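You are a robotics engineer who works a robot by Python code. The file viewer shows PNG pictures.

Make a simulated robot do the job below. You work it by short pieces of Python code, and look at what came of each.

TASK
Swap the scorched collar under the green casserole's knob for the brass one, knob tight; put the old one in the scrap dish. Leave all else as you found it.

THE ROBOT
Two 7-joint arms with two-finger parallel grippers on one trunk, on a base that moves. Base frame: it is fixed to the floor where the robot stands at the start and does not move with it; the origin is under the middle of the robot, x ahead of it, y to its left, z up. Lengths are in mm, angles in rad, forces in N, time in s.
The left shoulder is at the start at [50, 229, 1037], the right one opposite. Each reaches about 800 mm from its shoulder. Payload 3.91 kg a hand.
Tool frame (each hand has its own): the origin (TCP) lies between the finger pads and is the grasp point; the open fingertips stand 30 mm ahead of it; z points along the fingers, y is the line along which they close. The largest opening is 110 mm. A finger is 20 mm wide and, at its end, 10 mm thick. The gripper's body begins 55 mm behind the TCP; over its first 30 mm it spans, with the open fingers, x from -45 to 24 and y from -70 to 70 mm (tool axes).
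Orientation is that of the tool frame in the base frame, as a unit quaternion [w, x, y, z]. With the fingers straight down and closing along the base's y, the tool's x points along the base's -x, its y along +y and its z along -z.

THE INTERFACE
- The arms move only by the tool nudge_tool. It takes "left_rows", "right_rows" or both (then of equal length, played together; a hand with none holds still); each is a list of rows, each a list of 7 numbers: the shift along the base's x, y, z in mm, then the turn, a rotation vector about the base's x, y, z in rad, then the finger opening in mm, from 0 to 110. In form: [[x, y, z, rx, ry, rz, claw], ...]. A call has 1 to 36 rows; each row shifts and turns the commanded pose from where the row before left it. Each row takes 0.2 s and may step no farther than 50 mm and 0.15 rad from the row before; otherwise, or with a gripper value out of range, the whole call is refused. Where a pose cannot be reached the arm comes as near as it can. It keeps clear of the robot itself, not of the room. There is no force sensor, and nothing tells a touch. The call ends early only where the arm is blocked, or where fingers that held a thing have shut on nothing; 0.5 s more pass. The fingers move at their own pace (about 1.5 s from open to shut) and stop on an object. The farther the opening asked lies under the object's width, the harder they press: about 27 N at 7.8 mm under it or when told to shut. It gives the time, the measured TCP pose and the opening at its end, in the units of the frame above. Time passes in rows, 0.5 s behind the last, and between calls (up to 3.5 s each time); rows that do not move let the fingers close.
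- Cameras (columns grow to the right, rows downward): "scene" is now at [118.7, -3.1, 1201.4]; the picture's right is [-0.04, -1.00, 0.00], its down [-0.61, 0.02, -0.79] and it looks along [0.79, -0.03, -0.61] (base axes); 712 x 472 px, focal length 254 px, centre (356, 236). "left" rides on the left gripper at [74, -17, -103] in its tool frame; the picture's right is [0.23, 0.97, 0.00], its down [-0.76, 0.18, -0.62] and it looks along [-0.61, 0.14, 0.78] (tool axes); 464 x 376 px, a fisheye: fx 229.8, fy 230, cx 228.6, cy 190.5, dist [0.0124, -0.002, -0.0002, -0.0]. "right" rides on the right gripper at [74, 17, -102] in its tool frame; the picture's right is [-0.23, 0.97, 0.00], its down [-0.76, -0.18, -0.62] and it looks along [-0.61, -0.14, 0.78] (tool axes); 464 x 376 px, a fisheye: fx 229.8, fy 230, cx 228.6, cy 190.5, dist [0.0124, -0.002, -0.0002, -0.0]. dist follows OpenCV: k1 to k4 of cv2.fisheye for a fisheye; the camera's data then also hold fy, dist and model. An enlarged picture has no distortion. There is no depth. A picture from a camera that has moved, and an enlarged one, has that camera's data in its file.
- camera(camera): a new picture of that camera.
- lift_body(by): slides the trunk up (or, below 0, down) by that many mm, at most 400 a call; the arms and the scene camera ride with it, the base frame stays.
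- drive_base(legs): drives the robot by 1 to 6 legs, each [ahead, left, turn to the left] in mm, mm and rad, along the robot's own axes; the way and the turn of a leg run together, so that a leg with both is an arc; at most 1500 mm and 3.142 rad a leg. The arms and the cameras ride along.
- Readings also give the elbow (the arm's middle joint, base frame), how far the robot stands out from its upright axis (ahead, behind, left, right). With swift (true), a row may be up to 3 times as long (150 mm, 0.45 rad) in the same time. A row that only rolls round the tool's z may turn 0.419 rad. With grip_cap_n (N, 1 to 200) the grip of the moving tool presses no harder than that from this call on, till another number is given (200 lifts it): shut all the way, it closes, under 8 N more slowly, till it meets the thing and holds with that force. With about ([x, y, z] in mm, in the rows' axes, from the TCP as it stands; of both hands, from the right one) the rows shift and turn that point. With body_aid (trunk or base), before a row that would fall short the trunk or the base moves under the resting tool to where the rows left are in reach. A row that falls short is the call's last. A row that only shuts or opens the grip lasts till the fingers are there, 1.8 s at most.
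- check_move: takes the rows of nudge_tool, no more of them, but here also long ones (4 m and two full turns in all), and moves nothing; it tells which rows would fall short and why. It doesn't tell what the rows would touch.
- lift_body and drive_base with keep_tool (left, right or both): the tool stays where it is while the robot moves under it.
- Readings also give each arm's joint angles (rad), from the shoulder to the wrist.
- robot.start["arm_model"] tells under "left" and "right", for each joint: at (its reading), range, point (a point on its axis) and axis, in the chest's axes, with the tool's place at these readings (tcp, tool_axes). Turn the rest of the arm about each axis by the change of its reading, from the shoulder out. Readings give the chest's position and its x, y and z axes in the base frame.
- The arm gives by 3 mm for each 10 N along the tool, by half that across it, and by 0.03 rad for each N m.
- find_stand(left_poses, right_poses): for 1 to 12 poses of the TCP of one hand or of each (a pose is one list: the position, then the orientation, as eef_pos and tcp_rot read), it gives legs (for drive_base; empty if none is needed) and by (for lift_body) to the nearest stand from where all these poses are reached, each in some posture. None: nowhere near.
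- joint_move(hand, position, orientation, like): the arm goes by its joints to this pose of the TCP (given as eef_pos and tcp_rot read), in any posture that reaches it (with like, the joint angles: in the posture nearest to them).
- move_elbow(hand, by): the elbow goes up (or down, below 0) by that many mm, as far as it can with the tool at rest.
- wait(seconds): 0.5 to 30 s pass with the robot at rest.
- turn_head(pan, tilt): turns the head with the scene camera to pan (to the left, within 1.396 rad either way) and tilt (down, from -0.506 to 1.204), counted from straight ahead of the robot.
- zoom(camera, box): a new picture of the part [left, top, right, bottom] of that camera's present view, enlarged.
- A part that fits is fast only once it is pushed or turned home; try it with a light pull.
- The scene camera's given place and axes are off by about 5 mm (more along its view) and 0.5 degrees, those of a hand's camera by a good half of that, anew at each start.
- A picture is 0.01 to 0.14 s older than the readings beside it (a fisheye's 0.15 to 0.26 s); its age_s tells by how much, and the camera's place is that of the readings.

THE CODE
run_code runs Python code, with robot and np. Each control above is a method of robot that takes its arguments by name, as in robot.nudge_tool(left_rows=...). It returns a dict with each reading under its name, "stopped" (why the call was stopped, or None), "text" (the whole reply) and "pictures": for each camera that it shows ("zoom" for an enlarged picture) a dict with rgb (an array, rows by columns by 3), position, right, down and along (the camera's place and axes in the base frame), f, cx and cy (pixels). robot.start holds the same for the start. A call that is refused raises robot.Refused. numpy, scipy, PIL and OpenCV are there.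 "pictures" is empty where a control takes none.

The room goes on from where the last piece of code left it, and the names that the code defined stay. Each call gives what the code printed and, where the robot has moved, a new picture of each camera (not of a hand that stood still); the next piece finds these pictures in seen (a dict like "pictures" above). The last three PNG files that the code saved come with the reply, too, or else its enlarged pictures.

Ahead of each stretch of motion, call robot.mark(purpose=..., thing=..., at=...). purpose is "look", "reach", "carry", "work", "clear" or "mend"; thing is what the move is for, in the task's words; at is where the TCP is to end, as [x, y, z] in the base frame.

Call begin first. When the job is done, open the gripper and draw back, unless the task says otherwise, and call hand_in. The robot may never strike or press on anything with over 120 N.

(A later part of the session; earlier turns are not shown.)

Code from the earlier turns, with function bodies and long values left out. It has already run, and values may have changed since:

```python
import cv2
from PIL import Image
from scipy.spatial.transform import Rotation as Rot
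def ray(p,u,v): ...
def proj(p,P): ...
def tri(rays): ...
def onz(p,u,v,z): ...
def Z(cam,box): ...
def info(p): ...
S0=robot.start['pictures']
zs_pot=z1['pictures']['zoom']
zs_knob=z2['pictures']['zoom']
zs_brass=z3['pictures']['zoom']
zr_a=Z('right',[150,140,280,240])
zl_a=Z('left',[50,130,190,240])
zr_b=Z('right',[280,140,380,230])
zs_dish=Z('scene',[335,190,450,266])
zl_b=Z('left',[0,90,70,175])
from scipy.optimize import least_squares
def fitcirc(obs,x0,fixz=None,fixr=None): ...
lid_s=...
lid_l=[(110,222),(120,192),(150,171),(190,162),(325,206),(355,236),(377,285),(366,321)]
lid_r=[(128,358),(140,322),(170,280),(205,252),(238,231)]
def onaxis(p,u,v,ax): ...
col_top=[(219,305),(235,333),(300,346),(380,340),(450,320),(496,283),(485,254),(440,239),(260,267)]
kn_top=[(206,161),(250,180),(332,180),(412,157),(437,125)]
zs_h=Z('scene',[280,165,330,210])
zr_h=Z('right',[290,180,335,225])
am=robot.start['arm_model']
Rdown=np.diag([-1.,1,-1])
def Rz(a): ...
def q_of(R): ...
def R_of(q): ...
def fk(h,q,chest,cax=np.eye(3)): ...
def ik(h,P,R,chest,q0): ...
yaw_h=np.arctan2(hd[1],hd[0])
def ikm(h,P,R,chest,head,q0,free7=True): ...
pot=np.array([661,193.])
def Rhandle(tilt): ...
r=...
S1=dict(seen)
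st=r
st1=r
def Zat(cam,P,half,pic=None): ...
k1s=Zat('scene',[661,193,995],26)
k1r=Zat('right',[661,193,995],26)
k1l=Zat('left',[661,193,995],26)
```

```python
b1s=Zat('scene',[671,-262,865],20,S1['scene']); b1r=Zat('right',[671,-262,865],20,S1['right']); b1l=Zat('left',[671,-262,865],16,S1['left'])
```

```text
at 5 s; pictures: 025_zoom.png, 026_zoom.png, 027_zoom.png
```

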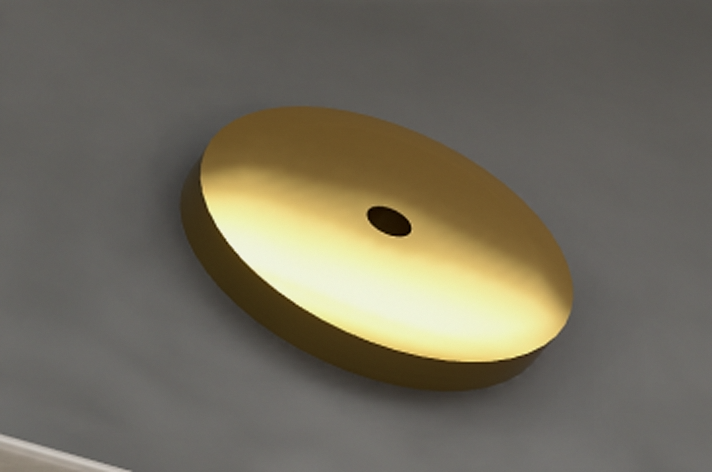

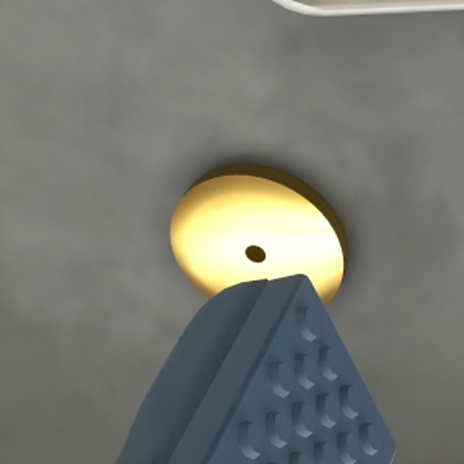

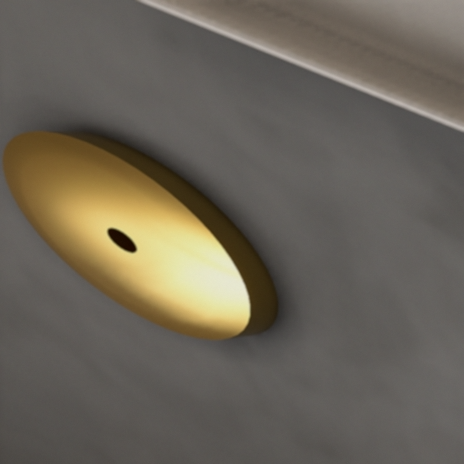

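```python
print('apex',tri([ray(k1r,262,298),ray(k1l,229,303)]))
print('hole',tri([ray(b1r,255.5,254),ray(b1l,122,240.5),ray(b1s,389,221.5)]))
CAL={c:np.zeros(6) for c in ('scene','left','right')}
def corr(p,c):
    M=np.array([p['right'],p['down'],p['along']]).T
    M2=M@Rot.from_rotvec(c[3:]).as_matrix()
    q=dict(p); q['position']=np.array(p['position'])+M@c[:3]; q['right'],q['down'],q['along']=M2.T; return q
# observations: (cam, view id, picture, kind, data)
OBS=[('scene','s0',zs_brass,'pt',('hole',370,220)),('right','r0',zr_a,'pt',('hole',77.5,338)),('left','l0',zl_b,'pt',('hole',85.5,321)),
('scene','s1',b1s,'pt',('hole',389,221.5)),('right','r1',b1r,'pt',('hole',255.5,254)),('left','l1',b1l,'pt',('hole',122,240.5)),
('right','r1',k1r,'pt',('apex',262,298)),('left','l1',k1l,'pt',('apex',229,303)),
('scene','s0',zs_knob,'circ',('col',col_top)),
('scene','s1',k1s,'circ',('col',[(211,305),(222,348),(270,384),(340,394),(420,380),(490,338),(519,280),(500,233),(228,262)])),
('right','r1',k1r,'circ',('col',[(92,295),(100,335),(130,362),(160,369),(300,195)])),
('left','l1',k1l,'circ',('col',[(215,207),(240,187),(340,393),(375,383)])),
('scene','s0',zs_pot,'circ',('lid',lid_s)),('left','l0',zl_a,'circ',('lid',lid_l)),('right','r0',zr_b,'circ',('lid',lid_r)),
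('scene','s0',zs_knob,'lobe',kn_top),
('scene','s1',k1s,'lobe',[(212,190),(278,236),(385,230),(460,178),(463,121),(394,83),(303,87),(223,133)]),
('right','r1',k1r,'lobe',[(278,198),(333,217),(342,281),(298,350),(226,384),(172,368),(160,306),(203,232)]),
('left','l1',k1l,'lobe',[(181,218),(238,215),(299,261),(331,335),(313,385),(256,390),(194,346),(161,272)]),
]
X0=dict(hx=671,hy=-262,hz=865,ax=661,ay=193,apexz=1017,colz=981,colr=28,lidz=955,lidr=99,lobez=1013,lober=22.5,lobea=0.38)
def point(X,n):
    if n=='hole': return np.array([X['hx'],X['hy'],X['hz']])
    if n+'x' in X: return np.array([X[n+'x'],X[n+'y'],X[n+'z']])
    return np.array([X['ax'],X['ay'],X[n+'z']])
def circres(p,pts,c,r):
    out=[]
    for u,v in pts:
        o,d=ray(p,u,v); t=(c[2]-o[2])/d[2]; P=o+t*d; e=P-c; n=np.linalg.norm(e); e/=n
        tg=np.array([-e[1],e[0],0]); nn=np.cross(tg,d); nn/=np.linalg.norm(nn)
        out.append((n-r)*abs(nn@e)/t)
    return np.array(out)
def BA(OBS,X0,verbose=True):
    names=list(X0); views=sorted({o[1] for o in OBS}); cams=['scene','left','right']
    def unpack(x):
        X=dict(zip(names,x)); k=len(names)
        sc=np.array([1,1,1,.001,.001,.001])
        C={c:x[k+6*i:k+6*i+6]*sc for i,c in enumerate(cams)}; k+=18
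        V={v:x[k+6*i:k+6*i+6]*sc for i,v in enumerate(views)}
        return X,C,V
    def res(x,show=False):
        X,C,V=unpack(x); out=[]
        for cam,vid,p,kind,dat in OBS:
            q=corr(p,C[cam]+V[vid]); sig=0.001
            if kind=='pt':
                o,d=ray(q,dat[1],dat[2]); e=point(X,dat[0])-o; rr=np.cross(d,e/np.linalg.norm(e))/(sig*(2 if dat[0]=='apex' else 0.7))
            elif kind=='circ': rr=circres(q,dat[1],point(X,dat[0]),X[dat[0]+'r'])/sig
            else:
                a=X['lobea']+np.arange(8)*np.pi/4; L=np.c_[X['ax']+X['lober']*np.cos(a),X['ay']+X['lober']*np.sin(a),np.full(8,X['lobez'])]
                rr=[]
                for u,v in dat:
                    o,d=ray(q,u,v); e=L-o; n=np.linalg.norm(e,axis=1); c=np.cross(d,e/n[:,None]); i=np.argmin(np.linalg.norm(c,axis=1)); rr+=list(c[i]*n[i]/0.7)
                rr=np.array(rr)
            if show: print(vid,kind,dat[0] if kind!='lobe' else '',round(float(np.sqrt(np.mean(rr**2))),2),end=' | ')
            out+=list(rr)
        out+=list(C['scene']/[3,3,6,.006,.006,.006])+list(C['left']/[1.8,1.8,3,.0035,.0035,.0035])+list(C['right']/[1.8,1.8,3,.0035,.0035,.0035])
        for v in views: out+=list(V[v]/[.4,.4,.4,.001,.001,.001])
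        return np.array(out)
    x0=np.r_[[X0[n] for n in names],np.concatenate([CAL[c]*[1,1,1,1e3,1e3,1e3] for c in cams]),np.zeros(6*len(views))]
    s=least_squares(res,x0,max_nfev=12); X,C,V=unpack(s.x)
    sd=np.sqrt(np.diag(np.linalg.pinv(s.jac.T@s.jac)))
    if verbose:
        res(s.x,True); print()
        print({n:(round(float(X[n]),2),round(float(sd[i]),2)) for i,n in enumerate(names)})
        for c in cams: print(c,C[c].round(4))
    return X,C,V
print([round(float(np.arctan2(*(onz(k1r,u,v,1013)[:2]-np.mean([onz(k1r,a,b,1013)[:2] for a,b in OBS[-2][4]],0))[::-1])%(np.pi/4)),2) for u,v in OBS[-2][4]])
X,C,V=BA(OBS,X0)
```

```text
apex (array([ 664.79585467,  194.15858081, 1021.6176586 ]), [1.1848105398740374, 1.1848105398740565])
hole (array([ 675.11794529, -264.54520891,  866.64562859]), [3.9914027330558923, 1.2240248064011494, 3.6136440963877727])
[0.42, 0.48, 0.49, 0.47, 0.43, 0.48, 0.48, 0.44]
s0 pt hole 0.23 | r0 pt hole 0.35 | l0 pt hole 0.43 | s1 pt hole 0.18 | r1 pt hole 0.29 | l1 pt hole 0.33 | r1 pt apex 0.59 | l1 pt apex 1.07 | s0 circ col 0.67 | s1 circ col 0.42 | r1 circ col 0.54 | l1 circ col 0.58 | s0 circ lid 0.84 | l0 circ lid 0.81 | r0 circ lid 0.47 | s0 lobe  0.99 | s1 lobe  0.42 | r1 lobe  0.52 | l1 lobe  0.61 | 
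{'hx': (677.76, 1.86), 'hy': (-266.64, 1.67), 'hz': (861.02, 2.16), 'ax': (668.71, 1.61), 'ay': (193.85, 1.4), 'apexz': (1014.28, 2.16), 'colz': (976.21, 1.9), 'colr': (28.1, 0.13), 'lidz': (949.75, 1.9), 'lidr': (100.62, 0.26), 'lobez': (1007.57, 1.87), 'lober': (22.68, 0.16), 'lobea': (0.46, 0.01)}
scene [ 2.0800e+00 -5.1370e-01  6.5731e+00 -1.6000e-03 -4.2000e-03  3.1000e-03]
left [ 2.4109e+00  4.3180e-01  3.7700e-01 -5.0000e-04  3.2000e-03  7.0000e-04]
right [-1.9432e+00  5.1710e-01  1.3423e+00 -1.4000e-03 -2.4000e-03  2.6000e-03]
at 5 s; pictures: none, as the robot has not moved
```

```python
CAL.update(C); X0=dict(X)
h1r=Zat('right',[630,85,940],28,S1['right']); h1s=Zat('scene',[630,85,940],26,S1['scene']); d1r=Zat('right',[580,-100,870],50,S1['right'])
```

```text
at 5 s; pictures: 028_zoom.png, 029_zoom.png, 030_zoom.png
```

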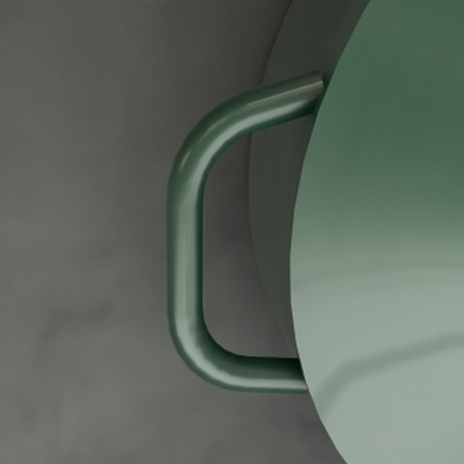

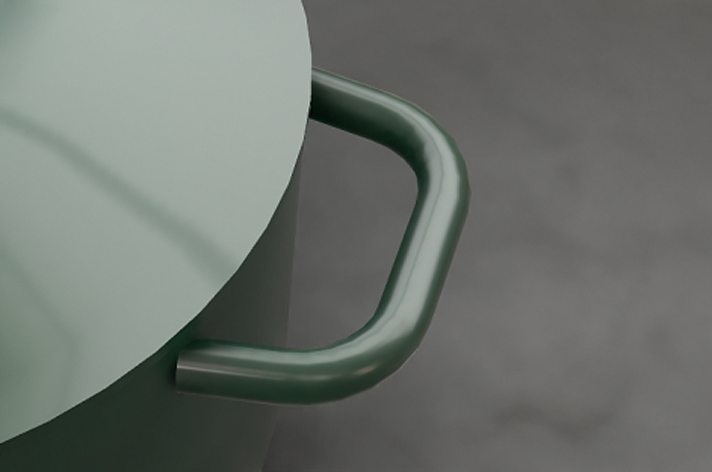

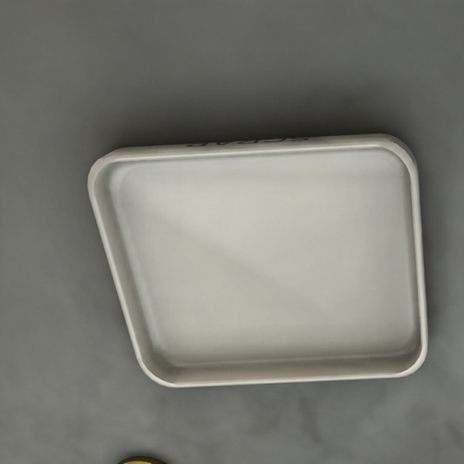

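```python
cS=lambda p:corr(p,CAL['scene']); cL=lambda p:corr(p,CAL['left']); cR=lambda p:corr(p,CAL['right'])
print(tri([ray(cR(h1r),324,87),ray(cS(h1s),179,370),ray(cR(zr_h),307,150),ray(cS(zs_h),202,332)]))
A=np.array([X['ax'],X['ay'],0]); zh=939
pr=[onz(cR(h1r),u,v,zh) for u,v in [(321,70),(240,93),(205,115),(178,152),(167,200),(167,320),(183,363),(215,386),(245,392),(307,393)]]
ps=[onz(cS(h1s),u,v,zh) for u,v in [(178,391),(305,405),(370,388),(420,345),(468,207),(462,158),(440,123),(405,100),(313,66)]]
print(np.round(pr)[:,:2].tolist()); print(np.round(ps)[:,:2].tolist())
d=pr[5]-pr[4]; print(np.arctan2(d[1],d[0])+np.pi/2); d=ps[4]-ps[3]; print(np.arctan2(d[1],d[0])+np.pi/2)
yaw_h=1.25; hd=np.array([np.cos(yaw_h),np.sin(yaw_h),0]); ht=np.array([hd[1],-hd[0],0])
for pp in (pr,ps): print([(round(-(p-A)@hd),round((p-A)@ht)) for p in pp])
print([onz(cR(d1r),u,v,877).round() for u,v in [(84,159),(412,138),(426,372),(148,388)]])
print([onz(cS(zs_dish),u,v,877).round() for u,v in [(200,88),(615,170),(570,364),(72,250)]])
print(tri([ray(cS(S0['scene']),159,238),ray(cL(S0['left']),225,160),ray(cS(S1['scene']),177,316)]))
P=onz(cS(b1s),330,318,X['hz']); print(P,onaxis(cS(b1s),318,352,P[:2]))
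print(fitcirc([(cS(b1s),[(181,215),(200,262),(250,315),(330,365),(420,390),(490,386)])],[677,-266,853,28],fixr=28.1))
```

```text
(array([604.85622485, 118.60407031, 937.06450343]), [0.6269833416204756, 1.2231828899382207, 0.8091825891083875, 0.2131294724751187])
[[601.0, 119.0], [597.0, 99.0], [598.0, 89.0], [603.0, 80.0], [613.0, 74.0], [642.0, 64.0], [655.0, 64.0], [665.0, 70.0], [670.0, 77.0], [678.0, 93.0]]
[[598.0, 118.0], [595.0, 96.0], [598.0, 84.0], [608.0, 75.0], [640.0, 64.0], [653.0, 64.0], [662.0, 68.0], [668.0, 74.0], [678.0, 92.0]]
1.2354873944506888
1.2436448435766732
[(93, -41), (113, -38), (122, -34), (129, -26), (132, -15), (132, 15), (128, 28), (119, 35), (110, 38), (93, 40)]
[(95, -43), (116, -39), (126, -32), (132, -20), (132, 14), (128, 26), (122, 33), (114, 37), (94, 41)]
[array([ 492., -154.,  877.]), array([558.,   8., 877.]), array([675., -41., 877.]), array([ 609., -205.,  877.])]
[array([669., -50., 877.]), array([ 604., -199.,  877.]), array([ 495., -154.,  877.]), array([562.,   2., 877.])]
(array([584.8591302 , 422.58455608, 851.20147749]), [1.493803419665302, 0.6143181820809712, 1.4977856175051862])
[ 657.04688585 -245.84733968  861.02129848] [ 655.85247136 -246.87487574  853.40913111]
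(array([ 680.1, -269.9,  847.4,   28. ]), array([ 0.1, -0. , -0.2,  0.2,  0.1, -0.1]))
at 5 s; pictures: none, as the robot has not moved
```

```python
CMD={h:[np.array(st[h+'_eef_pos'],float),R_of(st[h+'_tcp_rot']),110.] for h in ('left','right')}
def yaw_of(R): return float(np.arctan2(-R[1,0],-R[0,0]))
def ease(n): 
    t=np.arange(1,n+1)/n; return 0.5*t+0.5*(3*t**2-2*t**3)
def path(h,P=None,R=None,w=None,n=8,via=None,dyaw=None,start=None):
    p0,R0,w0=start or CMD[h]; P=p0 if P is None else np.array(P,float); w=w0 if w is None else w
    rv=np.array([0,0,dyaw]) if dyaw is not None else (np.zeros(3) if R is None else Rot.from_matrix(R@R0.T).as_rotvec())
    ctrl=[p0]+[np.array(v,float) for v in (via or [])]+[P]; out=[]
    for s in ease(n):
        c=list(ctrl)
        while len(c)>1: c=[(1-s)*a+s*b for a,b in zip(c,c[1:])]
        out.append([c[0],Rot.from_rotvec(rv*s).as_matrix()@R0,w])
    return out
def rows(h,poses):
    p,R,_=CMD[h]; out=[]
    for P,Q,w in poses:
        out.append([float(x) for x in np.r_[P-p,Rot.from_matrix(Q@R.T).as_rotvec(),w]]); p,R=P,Q
    return out
def report(r,hs=('left','right')):
    for h in hs:
        R=R_of(r[h+'_tcp_rot']); P=np.array(r[h+'_eef_pos'])
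        print(h,P,'err',(P-CMD[h][0]).round(1),'rot err',Rot.from_matrix(R@CMD[h][1].T).as_rotvec().round(3),'yaw',round(yaw_of(R),3),'w',r[h+'_width'],'q',np.round(r[h+'_joint angles'],2))
    print('t',r['time'],'stopped',r['stopped'],'chest',r['chest position'])
def go(left=None,right=None,check=False,**kw):
    global st
    a={}
    if left: a['left_rows']=rows('left',left)
    if right: a['right_rows']=rows('right',right)
    if check: print(robot.check_move(**a)['text']); return
    r=robot.nudge_tool(**a,**kw); st=r
    if left: CMD['left']=list(left[-1])
    if right: CMD['right']=list(right[-1])
    report(r,[h for h,x in (('left',left),('right',right)) if x])
    if r['stopped']: print(r['text'])
    return r
yaw_h=1.24; hd=np.array([np.cos(yaw_h),np.sin(yaw_h),0]); ht=np.array([hd[1],-hd[0],0])
RH=Rhandle(0.85); PH=A-128*hd+[0,0,945]; PHpre=PH-70*RH[:,2]
print(PH,PHpre)
pl=path('left',[682,262,1130],Rz(-1.75)@Rdown,80,n=17); pr_=path('right',PHpre,RH,106,n=17)
go(pl,pr_,check=True)
```

```text
[627.13217189  72.79076349 945.        ] [610.051256    23.05233445 991.19882021]
every row is in reach
at 5 s; pictures: scene
```

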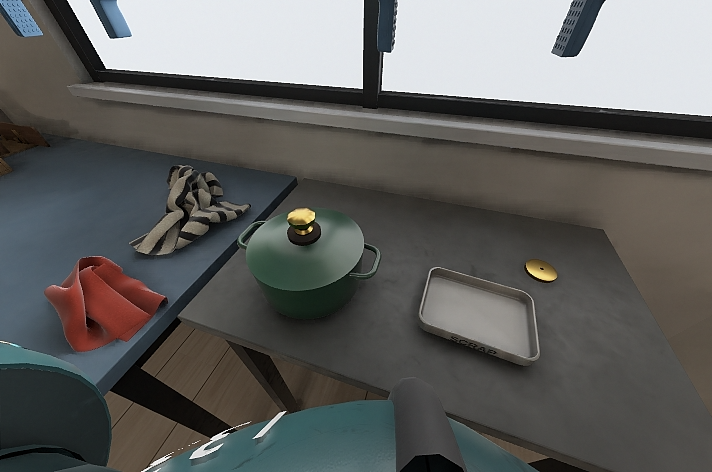

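```python
robot.mark(purpose='reach',thing="the casserole's knob (left hand) and handle (right hand)",at=[668.7,193.9,1016])
r=go(pl,pr_); S2=r['pictures']; st2=r
k2l=Zat('left',[668.7,193.9,995],40,S2['left']); h2r=Zat('right',[630,85,937],70,S2['right']); k2s=Zat('scene',[668.7,193.9,995],26,S2['scene'])
```

```text
left [ 682.1  262.2 1130. ] err [0.1 0.2 0. ] rot err [ 0.001 -0.002 -0.005] yaw -1.755 w 79.8 q [-0.54  2.38  0.9   1.77  2.26 -1.59 -0.78]
right [609.   22.8 989.7] err [-1.1 -0.3 -1.5] rot err [-0.     0.001  0.002] yaw -1.9 w 106.1 q [ 1.86  0.78 -1.88  2.13 -1.23  0.55 -0.28]
t 8.6 stopped None chest [232.5, 114.7, 1106.2]
Traceback (most recent call last):
  File "code17", line 4, in <module>
    k2l=Zat('left',[668.7,193.9,995],40,S2['left']); h2r=Zat('right',[630,85,937],70,S2['right']); k2s=Zat('scene',[668.7,193.9,995],26,S2['scene'])
                                        ~~^^^^^^^^
KeyError: 'left'
at 9 s; pictures: scene, right, left
```

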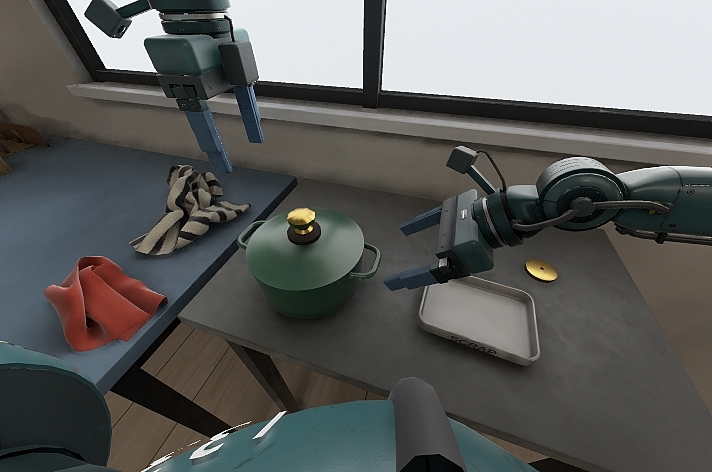

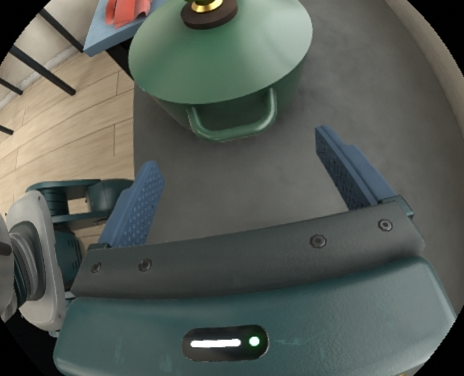

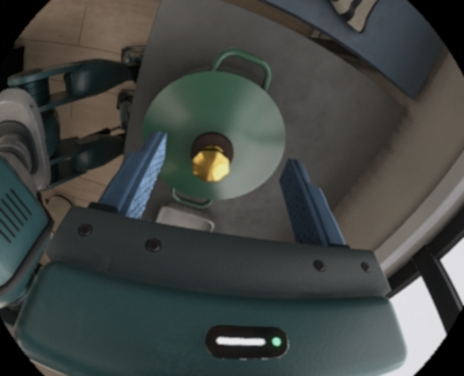

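```python
S2=dict(seen)
k2l=Zat('left',[668.7,193.9,995],36); h2r=Zat('right',[640,110,945],85); lid2l=Zat('left',[668.7,193.9,950],85)
```

```text
at 9 s; pictures: 035_zoom.png, 036_zoom.png, 037_zoom.png
```

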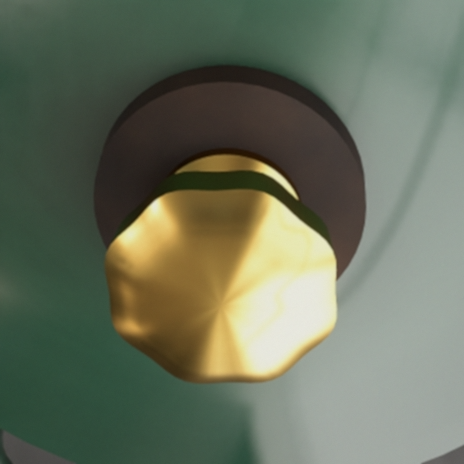

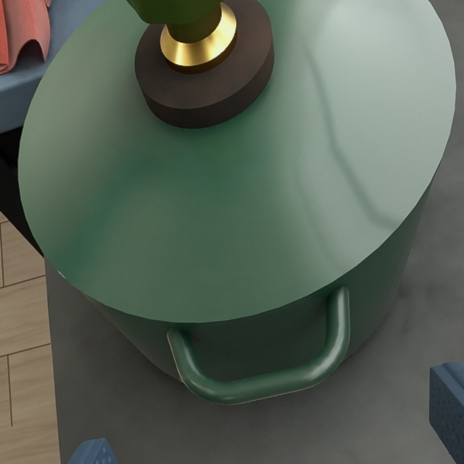

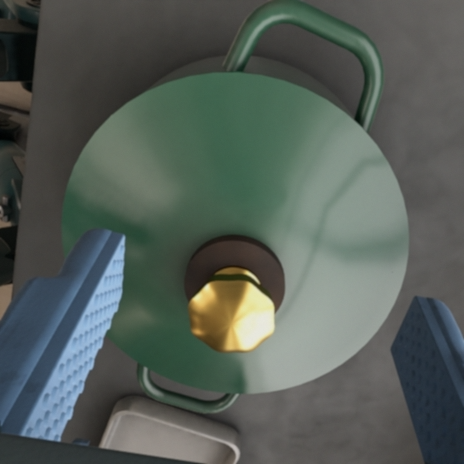

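```python
from scipy.ndimage import map_coordinates, gaussian_filter
def circle(c,r,a=None):
    a=np.linspace(0,2*np.pi,90) if a is None else a
    return np.array(c)+np.c_[r*np.cos(a),r*np.sin(a),0*a]
def snap(p,pts,c,r,w=4):
    # refine hand-picked edge points along the normal of the projected circle
    im=gaussian_filter(np.sqrt(p['rgb'].astype(float)),(1,1,0)); E=proj(p,circle(c,r,np.linspace(0,2*np.pi,721))); out=[]
    for u,v in pts:
        i=np.argmin(np.hypot(E[:-1,0]-u,E[:-1,1]-v)); t=E[i+1]-E[i]; t/=np.linalg.norm(t); n=np.array([-t[1],t[0]])
        s=np.arange(-w,w+.01,.2); g=0
        for k in (-2,-1,0,1,2):
            L=np.array([u,v])+s[:,None]*n+k*t
            g=g+np.stack([map_coordinates(im[...,ch],[L[:,1],L[:,0]],order=2,mode='nearest',prefilter=False) for ch in range(3)],1)
        j=np.argmax(np.linalg.norm(np.gradient(g,axis=0),axis=1)); out.append(tuple(np.array([u,v])+s[j]*n))
    return out
def overlay(p,curves=(),pts=(),name='ov.png',sc=2):
    im=cv2.resize(np.ascontiguousarray(p['rgb']).astype(np.uint8),None,fx=sc,fy=sc,interpolation=cv2.INTER_CUBIC)
    for cv in curves:
        for u,v in proj(p,cv): cv2.circle(im,(int(round((u+.5)*sc-.5)),int(round((v+.5)*sc-.5))),1,(255,0,0),-1)
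    for u,v in pts: cv2.circle(im,(int(round((u+.5)*sc-.5)),int(round((v+.5)*sc-.5))),2,(0,255,255),-1)
    Image.fromarray(im).save(name)
def lobes(X,dz=0,da=0):
    a=X['lobea']+da+np.arange(8)*np.pi/4; return circle([X['ax'],X['ay'],X['lobez']+dz],X['lober'],a)
def cob(cam,vid,p,n,pts): return (cam,vid,p,'circ',(n,snap(corr(p,CAL[cam]),pts,point(X,n),X[n+'r'])))
OBS+=[('left','l2',k2l,'pt',('apex',219,309)),
('left','l2',k2l,'lobe',[(166,193),(262,192),(333,249),(334,326),(272,378),(186,379),(117,329),(108,249)]),
cob('left','l2',k2l,'col',[(103,243),(95,210),(130,116),(175,90),(225,81),(280,92),(330,127),(364,225),(345,270)]),
cob('left','l2',lid2l,'lid',[(63,215),(80,157),(125,105),(200,73),(290,83),(350,118),(392,172),(409,240),(395,302),(355,355),(300,385),(245,393),(185,383),(120,348)]),
cob('right','r2',h2r,'lid',[(75,30),(30,105),(19,175),(40,250),(110,307),(200,323),(290,302),(370,256),(425,190),(455,100),(445,30)]),
cob('right','r2',h2r,'col',[(141,37),(137,72),(160,103),(195,108),(235,93),(265,60),(269,18)])]
X,C,V=BA(OBS,X0); CAL.update(C); X0=dict(X)
overlay(cL(k2l),[circle(point(X,'col'),X['colr']),lobes(X)],name='a.png')
overlay(cR(h2r),[circle(point(X,'col'),X['colr']),circle(point(X,'col')-[0,0,8],X['colr']),circle(point(X,'lid'),X['lidr']),[A-127*hd+t*ht+[0,0,937] for t in range(-20,21,4)]],name='b.png')
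```

```text
s0 pt hole 0.14 | r0 pt hole 0.44 | l0 pt hole 0.53 | s1 pt hole 0.14 | r1 pt hole 0.5 | l1 pt hole 0.35 | r1 pt apex 0.55 | l1 pt apex 1.1 | s0 circ col 0.81 | s1 circ col 0.47 | r1 circ col 0.35 | l1 circ col 0.71 | s0 circ lid 0.89 | l0 circ lid 0.84 | r0 circ lid 0.49 | s0 lobe  0.96 | s1 lobe  0.43 | r1 lobe  0.56 | l1 lobe  0.65 | l2 pt apex 0.17 | l2 lobe  0.36 | l2 circ col 0.44 | l2 circ lid 0.31 | r2 circ lid 1.5 | r2 circ col 0.67 | 
{'hx': (675.53, 1.07), 'hy': (-268.02, 1.05), 'hz': (859.7, 1.46), 'ax': (666.83, 0.44), 'ay': (192.17, 0.41), 'apexz': (1012.43, 1.31), 'colz': (974.75, 1.1), 'colr': (27.89, 0.08), 'lidz': (948.14, 1.1), 'lidr': (100.65, 0.21), 'lobez': (1005.94, 1.11), 'lober': (22.62, 0.13), 'lobea': (0.46, 0.01)}
scene [ 3.1714e+00  1.7654e+00  6.5283e+00 -1.6000e-03 -3.3000e-03  3.4000e-03]
left [ 1.0027e+00 -2.1483e+00  6.6180e-01 -5.0000e-04  2.5000e-03  8.0000e-04]
right [-3.6081e+00  1.3510e-01  1.8549e+00  2.3000e-03 -3.2000e-03  1.1000e-03]
at 9 s; pictures: a.png, b.png
```

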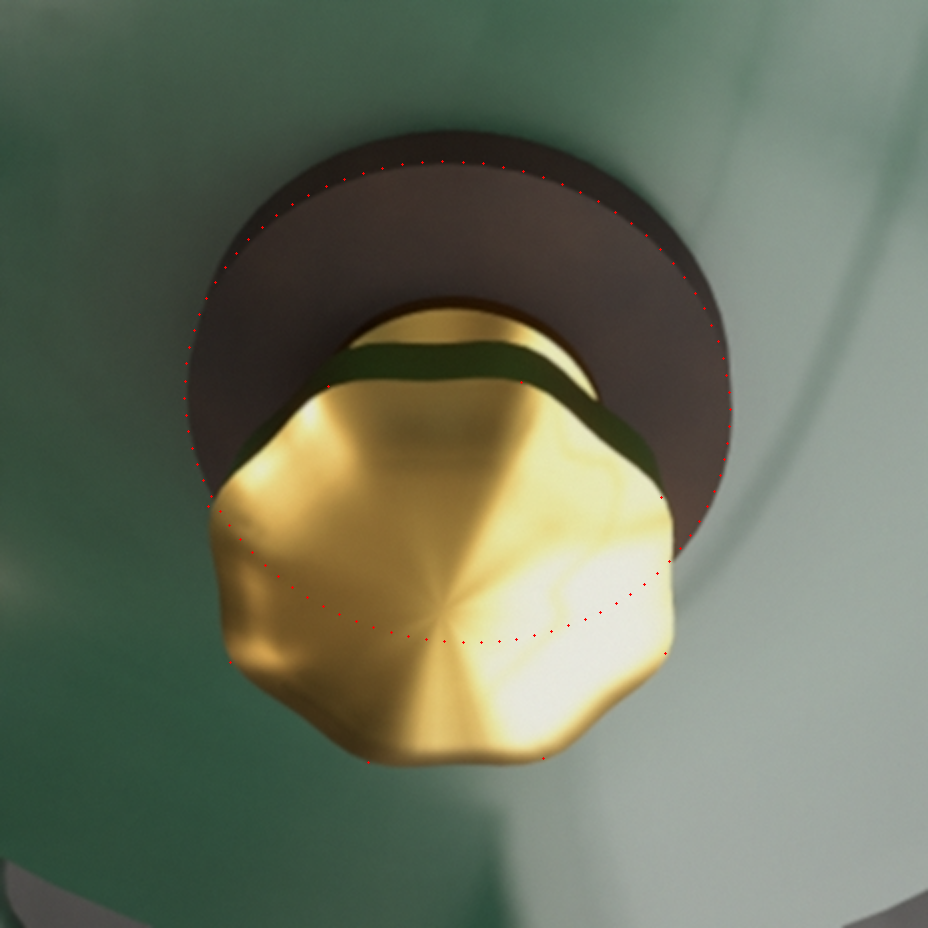

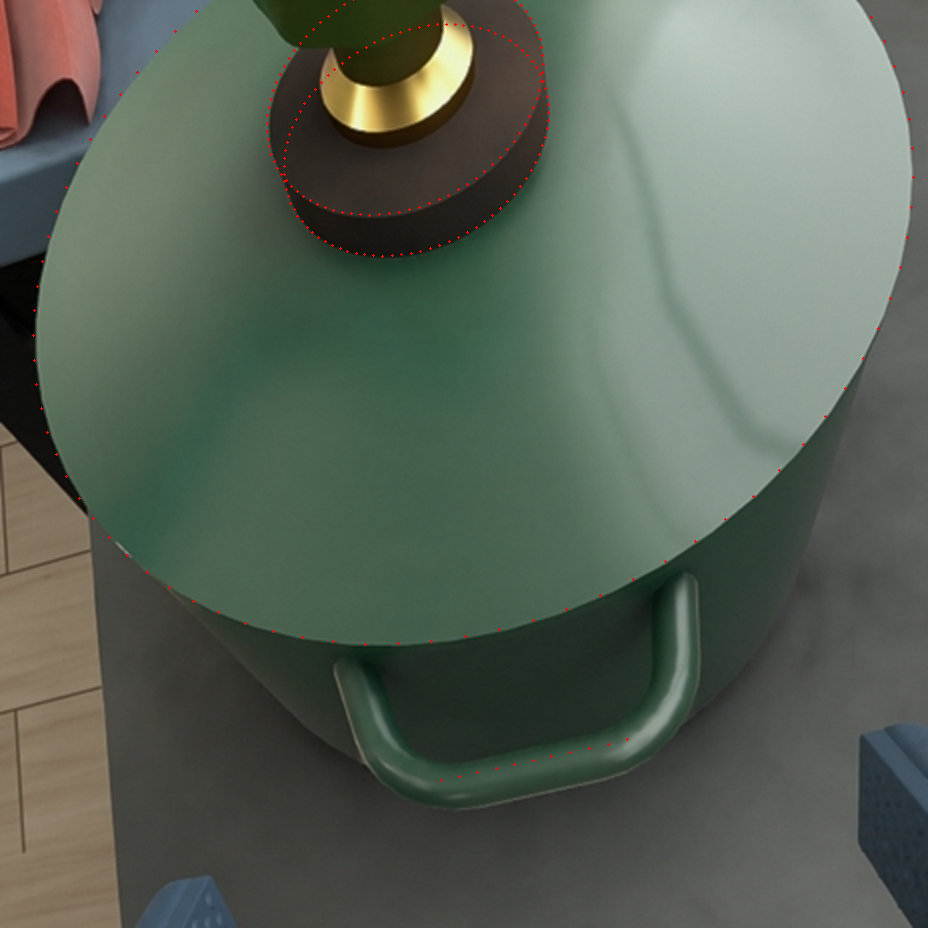

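```python
A=np.array([X['ax'],X['ay'],0])
print(tri([ray(cR(h1r),324,87),ray(cS(h1s),179,370),ray(cR(zr_h),307,150),ray(cS(zs_h),202,332)]))
for zh in (935,936.5):
    pr2=[onz(cR(h2r),u/2,v/2,zh) for u,v in [(335,680),(360,760),(400,797),(470,808),(620,775),(680,738),(701,680),(698,590)]]
    print([(round(-(p-A)@hd,1),round((p-A)@ht,1)) for p in pr2])
def toolpts(s,h,L): return np.array(s[h+'_eef_pos'])+np.array(L)@R_of(s[h+'_tcp_rot']).T
def padline(s,h,sg):
    w=s[h+'_width']/2*sg
    return toolpts(s,h,[[x,w,30] for x in np.linspace(-10,10,11)]+[[x,w,z] for x in (-10,10) for z in range(0,30,3)])
ims=[]
for h,c in (('left',cL),('right',cR)):
    for sg in (-1,1):
        p=Zat(h,toolpts(st,h,[[0,sg*st[h+'_width']/2,22]])[0],30,S2[h]); overlay(c(p),[padline(st,h,sg)],name='t.png',sc=1.5); ims.append(np.array(Image.open('t.png')))
Image.fromarray(np.hstack(ims[:2])).save('a.png'); Image.fromarray(np.hstack(ims[2:])).save('b.png')
import os; os.remove('t.png')
```

```text
(array([602.69306622, 117.0394485 , 935.668653  ]), [0.5880847788827028, 0.9989976476801998, 0.629710008054092, 0.06564644904714945])
[(np.float64(94.8), np.float64(-39.8)), (np.float64(115.2), np.float64(-36.3)), (np.float64(125.7), np.float64(-28.5)), (np.float64(131.6), np.float64(-13.7)), (np.float64(131.4), np.float64(18.6)), (np.float64(126.2), np.float64(32.0)), (np.float64(114.5), np.float64(38.5)), (np.float64(94.2), np.float64(41.7))]
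[(np.float64(95.8), np.float64(-39.3)), (np.float64(116.0), np.float64(-35.9)), (np.float64(126.4), np.float64(-28.1)), (np.float64(132.2), np.float64(-13.4)), (np.float64(132.0), np.float64(18.5)), (np.float64(126.9), np.float64(31.8)), (np.float64(115.3), np.float64(38.3)), (np.float64(95.2), np.float64(41.4))]
at 9 s; pictures: a.png, b.png
```

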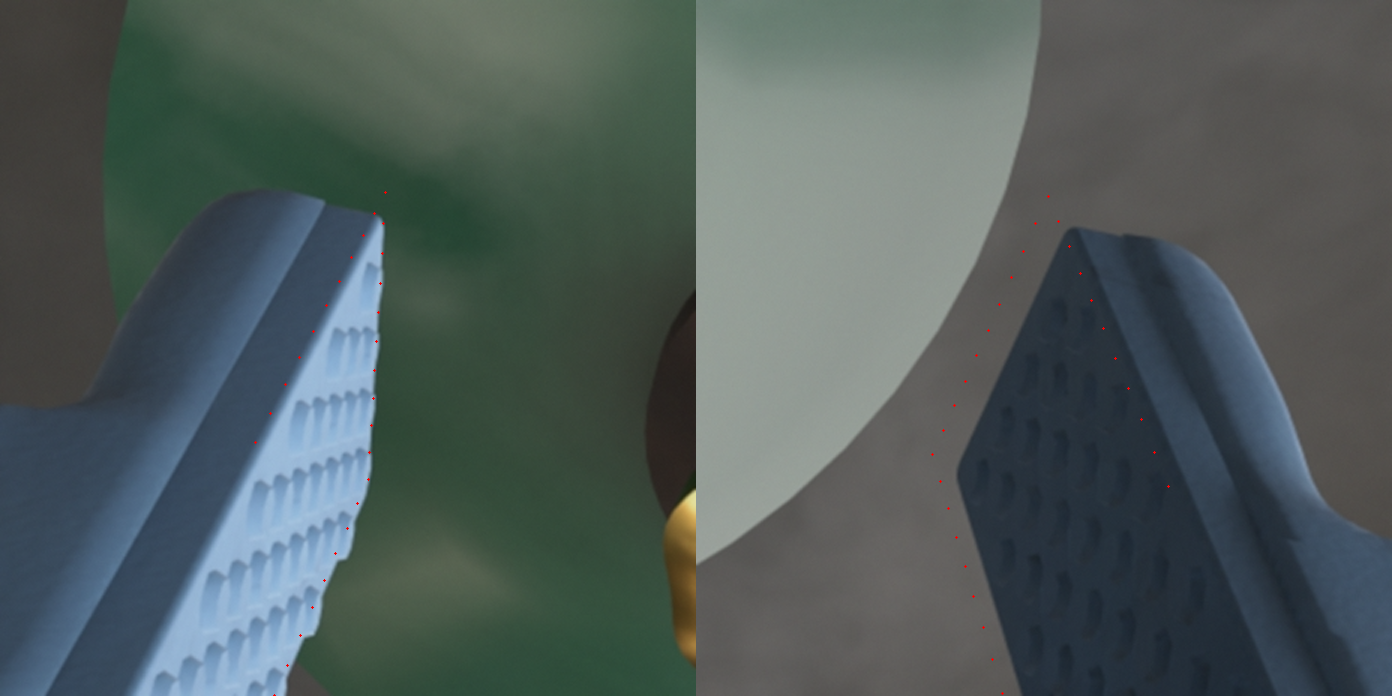

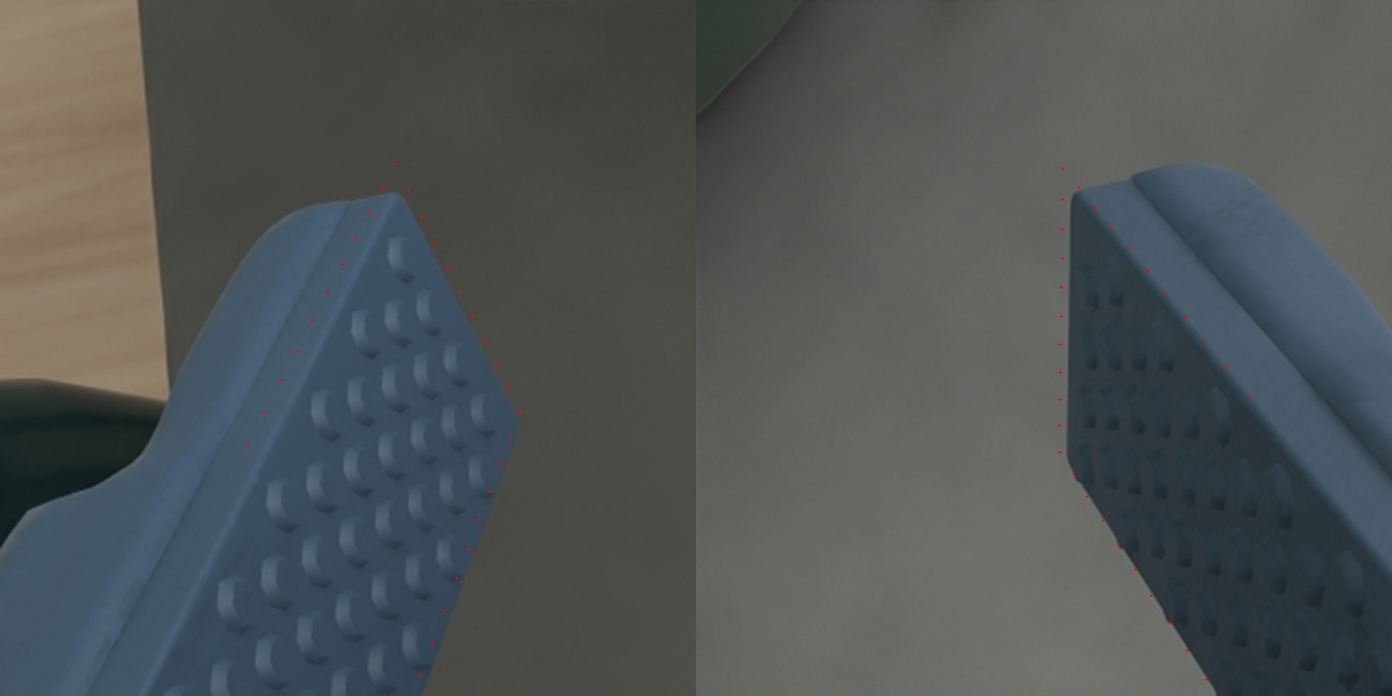

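```python
import inspect
FING={('left',-1):[(383,217),(370,478)],('left',1):[(375,226),(260,473)],('right',-1):[(400,193),(519,428)],('right',1):[(375,192),(371,464)]}
for (h,sg),pp in FING.items():
    p=Zat(h,toolpts(st,h,[[0,sg*st[h+'_width']/2,22]])[0],30,S2[h])
    OBS.append((h,h[0]+'2',p,'fing',(st,sg,[((u+.5)/1.5-.5,(v+.5)/1.5-.5) for u,v in pp])))
X0.update(fx=9.5,fz=30,fg=0.5)
def BA(OBS,X0,verbose=True):
    names=list(X0); views=sorted({o[1] for o in OBS}); cams=['scene','left','right']
    def unpack(x):
        X=dict(zip(names,x)); k=len(names)
        sc=np.array([1,1,1,.001,.001,.001])
        C={c:x[k+6*i:k+6*i+6]*sc for i,c in enumerate(cams)}; k+=18
        V={v:x[k+6*i:k+6*i+6]*sc for i,v in enumerate(views)}
        return X,C,V
    def res(x,show=False):
        X,C,V=unpack(x); out=[]
        for cam,vid,p,kind,dat in OBS:
            q=corr(p,C[cam]+V[vid]*(kind!='fing')); sig=0.001
            if kind=='pt':
                o,d=ray(q,dat[1],dat[2]); e=point(X,dat[0])-o; rr=np.cross(d,e/np.linalg.norm(e))/(sig*(2 if dat[0]=='apex' else 0.7))
            elif kind=='circ': rr=circres(q,dat[1],point(X,dat[0]),X[dat[0]+'r'])/(sig*(2.5 if dat[0]=='lid' else 1))
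            elif kind=='fing':
                s,sg,pp=dat; w=(s[cam+'_width']/2+X['fg'])*sg; rr=[]
                for P,(u,v) in zip(toolpts(s,cam,[[X['fx'],w,X['fz']],[-X['fx'],w,X['fz']]]),pp):
                    o,d=ray(q,u,v); rr+=list(np.cross(d,P-o)/0.3)
                rr=np.array(rr)
            else:
                L=lobes(X); rr=[]
                for u,v in dat:
                    o,d=ray(q,u,v); e=L-o; c=np.cross(d,e); i=np.argmin(np.linalg.norm(c,axis=1)); rr+=list(c[i]/0.6)
                rr=np.array(rr)
            if show: print(vid,kind,dat[0] if kind in('pt','circ') else '',round(float(np.sqrt(np.mean(rr**2))),2),end=' | ')
            out+=list(rr)
        out+=list(C['scene']/[3,3,6,.006,.006,.006])+list(C['left']/[1.8,1.8,3,.0035,.0035,.0035])+list(C['right']/[1.8,1.8,3,.0035,.0035,.0035])
        out+=[(X['fz']-30)/0.7,(X['fg']-0.3)/0.6]
        for v in views: out+=list(V[v]/[.4,.4,.4,.001,.001,.001])
        return np.array(out)
    x0=np.r_[[X0[n] for n in names],np.concatenate([CAL[c]*[1,1,1,1e3,1e3,1e3] for c in cams]),np.zeros(6*len(views))]
    s=least_squares(res,x0,max_nfev=8); X,C,V=unpack(s.x)
    sd=np.sqrt(np.diag(np.linalg.pinv(s.jac.T@s.jac)))
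    if verbose:
        res(s.x,True); print()
        print({n:(round(float(X[n]),2),round(float(sd[i]),2)) for i,n in enumerate(names)})
        for c in cams: print(c,C[c].round(4))
    return X,C,V
np.set_printoptions(suppress=True)
X,C,V=BA(OBS,X0); CAL.update(C); X0=dict(X); A=np.array([X['ax'],X['ay'],0])
pr2=[onz(cR(h2r),u/2,v/2,X['lidz']-12.5) for u,v in [(335,680),(360,760),(400,797),(470,808),(620,775),(680,738),(701,680),(698,590)]]
print(np.round([(-(p-A)@hd,(p-A)@ht) for p in pr2],1).tolist())
for s,S in ((robot.start,S0),(st1,S1),(st2,S2)):
    for h in ('left','right'): print(h,((S[h]['position']-np.array(s[h+'_eef_pos']))@R_of(s[h+'_tcp_rot'])).round(1))
```

```text
s0 pt hole 0.19 | r0 pt hole 0.18 | l0 pt hole 0.44 | s1 pt hole 0.22 | r1 pt hole 0.5 | l1 pt hole 0.06 | r1 pt apex 0.56 | l1 pt apex 1.14 | s0 circ col 0.9 | s1 circ col 0.47 | r1 circ col 0.49 | l1 circ col 0.62 | s0 circ lid 0.38 | l0 circ lid 0.64 | r0 circ lid 0.25 | s0 lobe  1.09 | s1 lobe  0.49 | r1 lobe  0.65 | l1 lobe  0.74 | l2 pt apex 0.24 | l2 lobe  0.46 | l2 circ col 0.37 | l2 circ lid 0.14 | r2 circ lid 0.7 | r2 circ col 0.4 | l2 fing  0.84 | l2 fing  0.66 | r2 fing  0.46 | r2 fing  0.5 | 
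{'hx': (675.68, 0.95), 'hy': (-267.91, 1.04), 'hz': (859.74, 1.3), 'ax': (666.58, 0.34), 'ay': (192.44, 0.37), 'apexz': (1012.46, 1.02), 'colz': (974.91, 0.73), 'colr': (27.85, 0.08), 'lidz': (948.28, 0.78), 'lidr': (100.46, 0.24), 'lobez': (1006.06, 0.75), 'lober': (22.57, 0.12), 'lobea': (0.46, 0.01), 'fx': (9.46, 0.13), 'fz': (29.17, 0.57), 'fg': (0.33, 0.28)}
scene [ 2.0312  1.595   6.9078 -0.0017 -0.0019  0.0033]
left [ 0.2532 -2.8426  1.3275 -0.      0.0028 -0.0004]
right [-4.07   -1.0426  1.2613 -0.0003 -0.0024  0.002 ]
[[94.5, -39.4], [114.8, -36.0], [125.3, -28.2], [131.2, -13.4], [131.0, 18.8], [125.8, 32.2], [114.2, 38.7], [93.9, 41.9]]
left [  73.2  -18.5 -101.2]
right [  74.5   16.4 -102.8]
left [  74.7  -17.3 -102.2]
right [  74.2   17.  -102.3]
left [  72.6  -16.4 -103.4]
right [  71.9   16.6 -101.4]
at 9 s; pictures: 043_zoom.png, 044_zoom.png, 045_zoom.png
```

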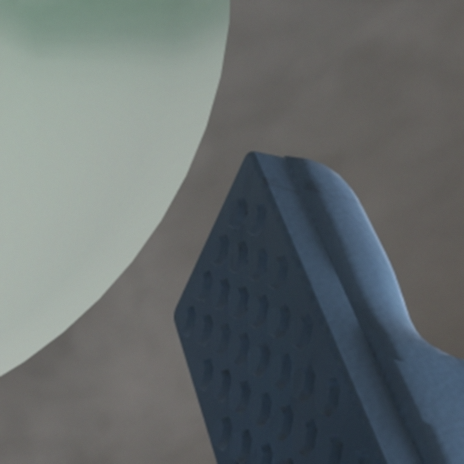

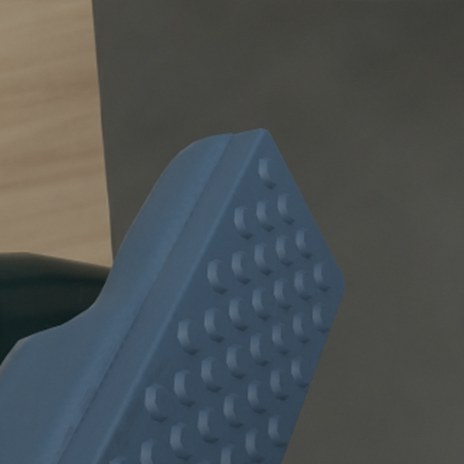

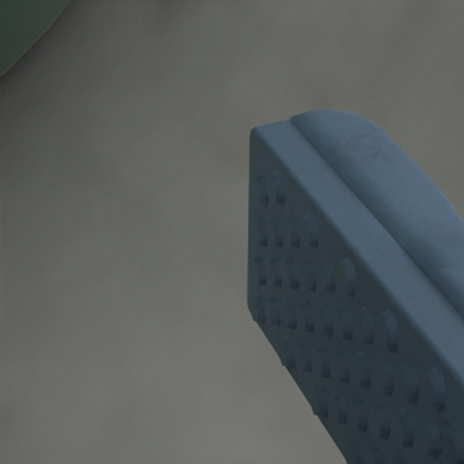

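```python
MOUNT={}
for h in ('left','right'):
    Ms=[R_of(s[h+'_tcp_rot']).T@np.array([S[h]['right'],S[h]['down'],S[h]['along']]).T for s,S in ((robot.start,S0),(st1,S1),(st2,S2))]
    Rm=Rot.from_matrix(Ms).mean(); print(h,[(Rot.from_matrix(m)*Rm.inv()).as_rotvec().round(4) for m in Ms])
    MOUNT[h]=(np.array([73.6,-17.1 if h=='left' else 17.1,-102.2]),Rm.as_matrix())
def incam(h,p,P=np.zeros(3),R=np.eye(3)):
    q=dict(p); q['position']=P+R@MOUNT[h][0]; q['right'],q['down'],q['along']=(R@MOUNT[h][1]).T; return q
def avgcam(h,p,s):
    q=incam(h,p,np.array(s[h+'_eef_pos']),R_of(s[h+'_tcp_rot']))
    for k in ('position','right','down','along'): q[k]=(q[k]+np.array(p[k]))/2
    return q
STS={'0':robot.start,'1':st1,'2':st2}
OBSraw=list(OBS); OBS=[]
for cam,vid,p,kind,dat in OBSraw:
    if kind=='fing':
        s,sg,pp=dat; OBS.append((cam,vid,incam(cam,p),kind,({cam+'_eef_pos':[0,0,0],cam+'_tcp_rot':[1,0,0,0],cam+'_width':s[cam+'_width']},sg,pp)))
    elif cam=='scene': OBS.append((cam,vid,p,kind,dat))
    else: OBS.append((cam,vid,avgcam(cam,p,STS[vid[1:]]),kind,dat))
BA.__code__=BA.__code__  # same solver, looser per-view noise below
def BA(OBS,X0,verbose=True):
    names=list(X0); views=sorted({o[1] for o in OBS}); cams=['scene','left','right']
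    def unpack(x):
        X=dict(zip(names,x)); k=len(names)
        sc=np.array([1,1,1,.001,.001,.001])
        C={c:x[k+6*i:k+6*i+6]*sc for i,c in enumerate(cams)}; k+=18
        V={v:x[k+6*i:k+6*i+6]*sc for i,v in enumerate(views)}
        return X,C,V
    def res(x,show=False):
        X,C,V=unpack(x); out=[]
        for cam,vid,p,kind,dat in OBS:
            q=corr(p,C[cam]+V[vid]*(kind!='fing')); sig=0.001
            if kind=='pt':
                o,d=ray(q,dat[1],dat[2]); e=point(X,dat[0])-o; rr=np.cross(d,e/np.linalg.norm(e))/(sig*(2 if dat[0]=='apex' else 0.7))
            elif kind=='circ': rr=circres(q,dat[1],point(X,dat[0]),X[dat[0]+'r'])/(sig*(2.5 if dat[0]=='lid' else 1))
            elif kind=='fing':
                s,sg,pp=dat; w=(s[cam+'_width']/2+X['fg'])*sg; rr=[]
                for P,(u,v) in zip(toolpts(s,cam,[[X['fx'],w,X['fz']],[-X['fx'],w,X['fz']]]),pp):
                    o,d=ray(q,u,v); rr+=list(np.cross(d,P-o)/0.25)
                rr=np.array(rr)
            else:
                L=lobes(X); rr=[]
                for u,v in dat:
                    o,d=ray(q,u,v); e=L-o; c=np.cross(d,e); i=np.argmin(np.linalg.norm(c,axis=1)); rr+=list(c[i]/0.6)
                rr=np.array(rr)
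            if show and np.sqrt(np.mean(rr**2))>0.9: print(vid,kind,dat[0] if kind in('pt','circ') else '',round(float(np.sqrt(np.mean(rr**2))),2),end=' | ')
            out+=list(rr)
        out+=list(C['scene']/[3,3,6,.006,.006,.006])+list(C['left']/[1.8,1.8,3,.0035,.0035,.0035])+list(C['right']/[1.8,1.8,3,.0035,.0035,.0035])
        out+=[(X['fz']-30)/0.7,(X['fg']-0.3)/0.6]
        for v in views: out+=list(V[v]/[.7,.7,.7,.0012,.0012,.0012])
        return np.array(out)
    x0=np.r_[[X0[n] for n in names],np.concatenate([CAL[c]*[1,1,1,1e3,1e3,1e3] for c in cams]),np.zeros(6*len(views))]
    s=least_squares(res,x0,max_nfev=6); X,C,V=unpack(s.x)
    sd=np.sqrt(np.diag(np.linalg.pinv(s.jac.T@s.jac)))
    if verbose:
        res(s.x,True); print()
        print({n:(round(float(X[n]),2),round(float(sd[i]),2)) for i,n in enumerate(names)})
        for c in cams: print(c,C[c].round(4))
    return X,C,V
X,C,V=BA(OBS,X0); CAL.update(C); X0=dict(X); A=np.array([X['ax'],X['ay'],0])
pp=corr(avgcam('right',h2r,st2),C['right']+V['r2'])
pr2=[onz(pp,u/2,v/2,X['lidz']-12.5) for u,v in [(335,680),(360,760),(400,797),(470,808),(620,775),(680,738),(701,680),(698,590)]]
print(np.round([(-(p-A)@hd,(p-A)@ht) for p in pr2],1).tolist())
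```

```text
left [array([0.0006, 0.0016, 0.0013]), array([ 0.0005, -0.0017, -0.0009]), array([-0.0011,  0.0002, -0.0004])]
right [array([-0.001 , -0.    ,  0.0016]), array([ 0.0001, -0.0006, -0.001 ]), array([ 0.0008,  0.0006, -0.0005])]
l1 pt apex 1.1 | s0 lobe  1.09 | l2 fing  1.08 | 
{'hx': (675.19, 1.09), 'hy': (-266.79, 1.23), 'hz': (860.93, 1.51), 'ax': (666.88, 0.48), 'ay': (192.52, 0.47), 'apexz': (1013.09, 1.15), 'colz': (975.44, 0.92), 'colr': (27.91, 0.09), 'lidz': (948.78, 0.96), 'lidr': (100.73, 0.28), 'lobez': (1006.57, 0.92), 'lober': (22.6, 0.12), 'lobea': (0.46, 0.01), 'fx': (9.57, 0.12), 'fz': (29.73, 0.59), 'fg': (0.89, 0.31)}
scene [ 2.0687  1.0038  7.0848 -0.0016 -0.0024  0.0034]
left [ 0.7852 -1.1099 -0.1116  0.0013  0.0031  0.0003]
right [-4.4119 -0.0846  1.6016  0.0012 -0.0019  0.0024]
[[94.8, -39.9], [115.2, -36.5], [125.8, -28.7], [131.7, -13.9], [131.5, 18.4], [126.3, 31.8], [114.6, 38.3], [94.3, 41.6]]
at 9 s; pictures: none, as the robot has not moved
```

```python
PH=A-128*hd+0.9*ht+[0,0,944.5]+[0.5,0,0.7]
Y0=0.46+np.pi/8-6*np.pi/4; print(Y0)
PK=A+[0,0,1016]
pl=path('left',PK,None,70,n=19,via=[A+[0,0,1120],A+[0,0,1100],A+[0,0,1070]],dyaw=Y0+1.75)
pr_=path('right',PH,RH,104,n=9); pr_=pr_+[pr_[-1]]*10
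c=robot.check_move(left_rows=rows('left',pl),right_rows=rows('right',pr_)); print(c['text'])
if 'every row is in reach' in c['text']:
    robot.mark(purpose='reach',thing="the casserole's knob (left hand) and handle (right hand)",at=PK.tolist())
    r=go(pl,pr_); STS['3']=r
```

```text
-3.8596898986859656
every row is in reach
left [ 664.7  193.2 1017.8] err [-2.2  0.7  1.8] rot err [ 0.002  0.006 -0.003] yaw 2.42 w 69.8 q [-0.97  2.41  1.17  1.94  1.99 -1.45 -2.56]
right [624.9  71.7 944.7] err [-1.8  0.5 -0.5] rot err [-0.001  0.     0.004] yaw -1.898 w 103.0 q [ 1.83  0.57 -1.99  2.04 -1.42  0.38 -0.09]
t 12.9 stopped None chest [232.5, 114.6, 1106.4]
at 13 s; pictures: scene, right, left
```

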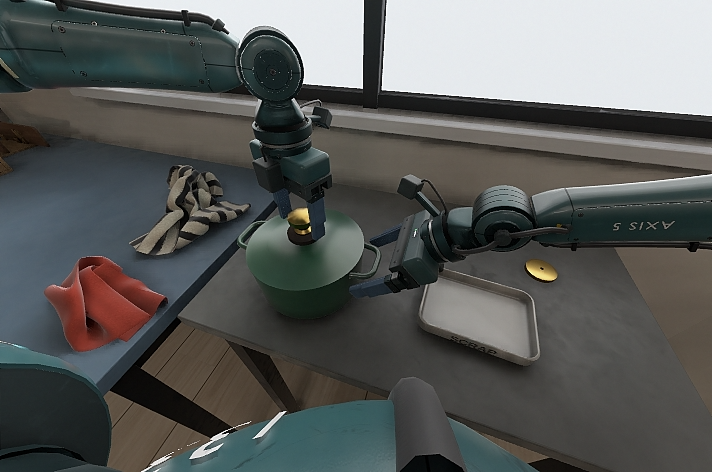

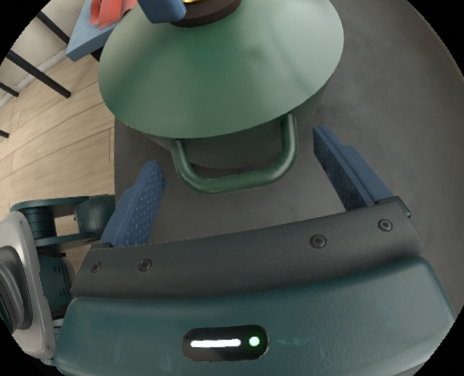

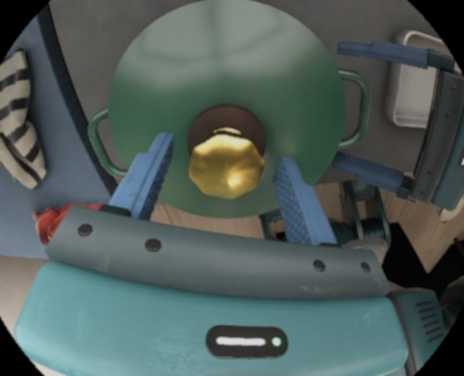

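```python
S3=dict(seen)
k3l=Z('left',[175,98,279,202]); h3r=Z('right',[150,70,320,240]); h3l=Z('left',[310,30,460,190])
print(robot.camera(camera='left').keys())
```

```text
dict_keys(['stopped', 'text', 'taken', 'pictures'])
at 13 s; pictures: 049_zoom.png, 050_zoom.png, 051_zoom.png
```

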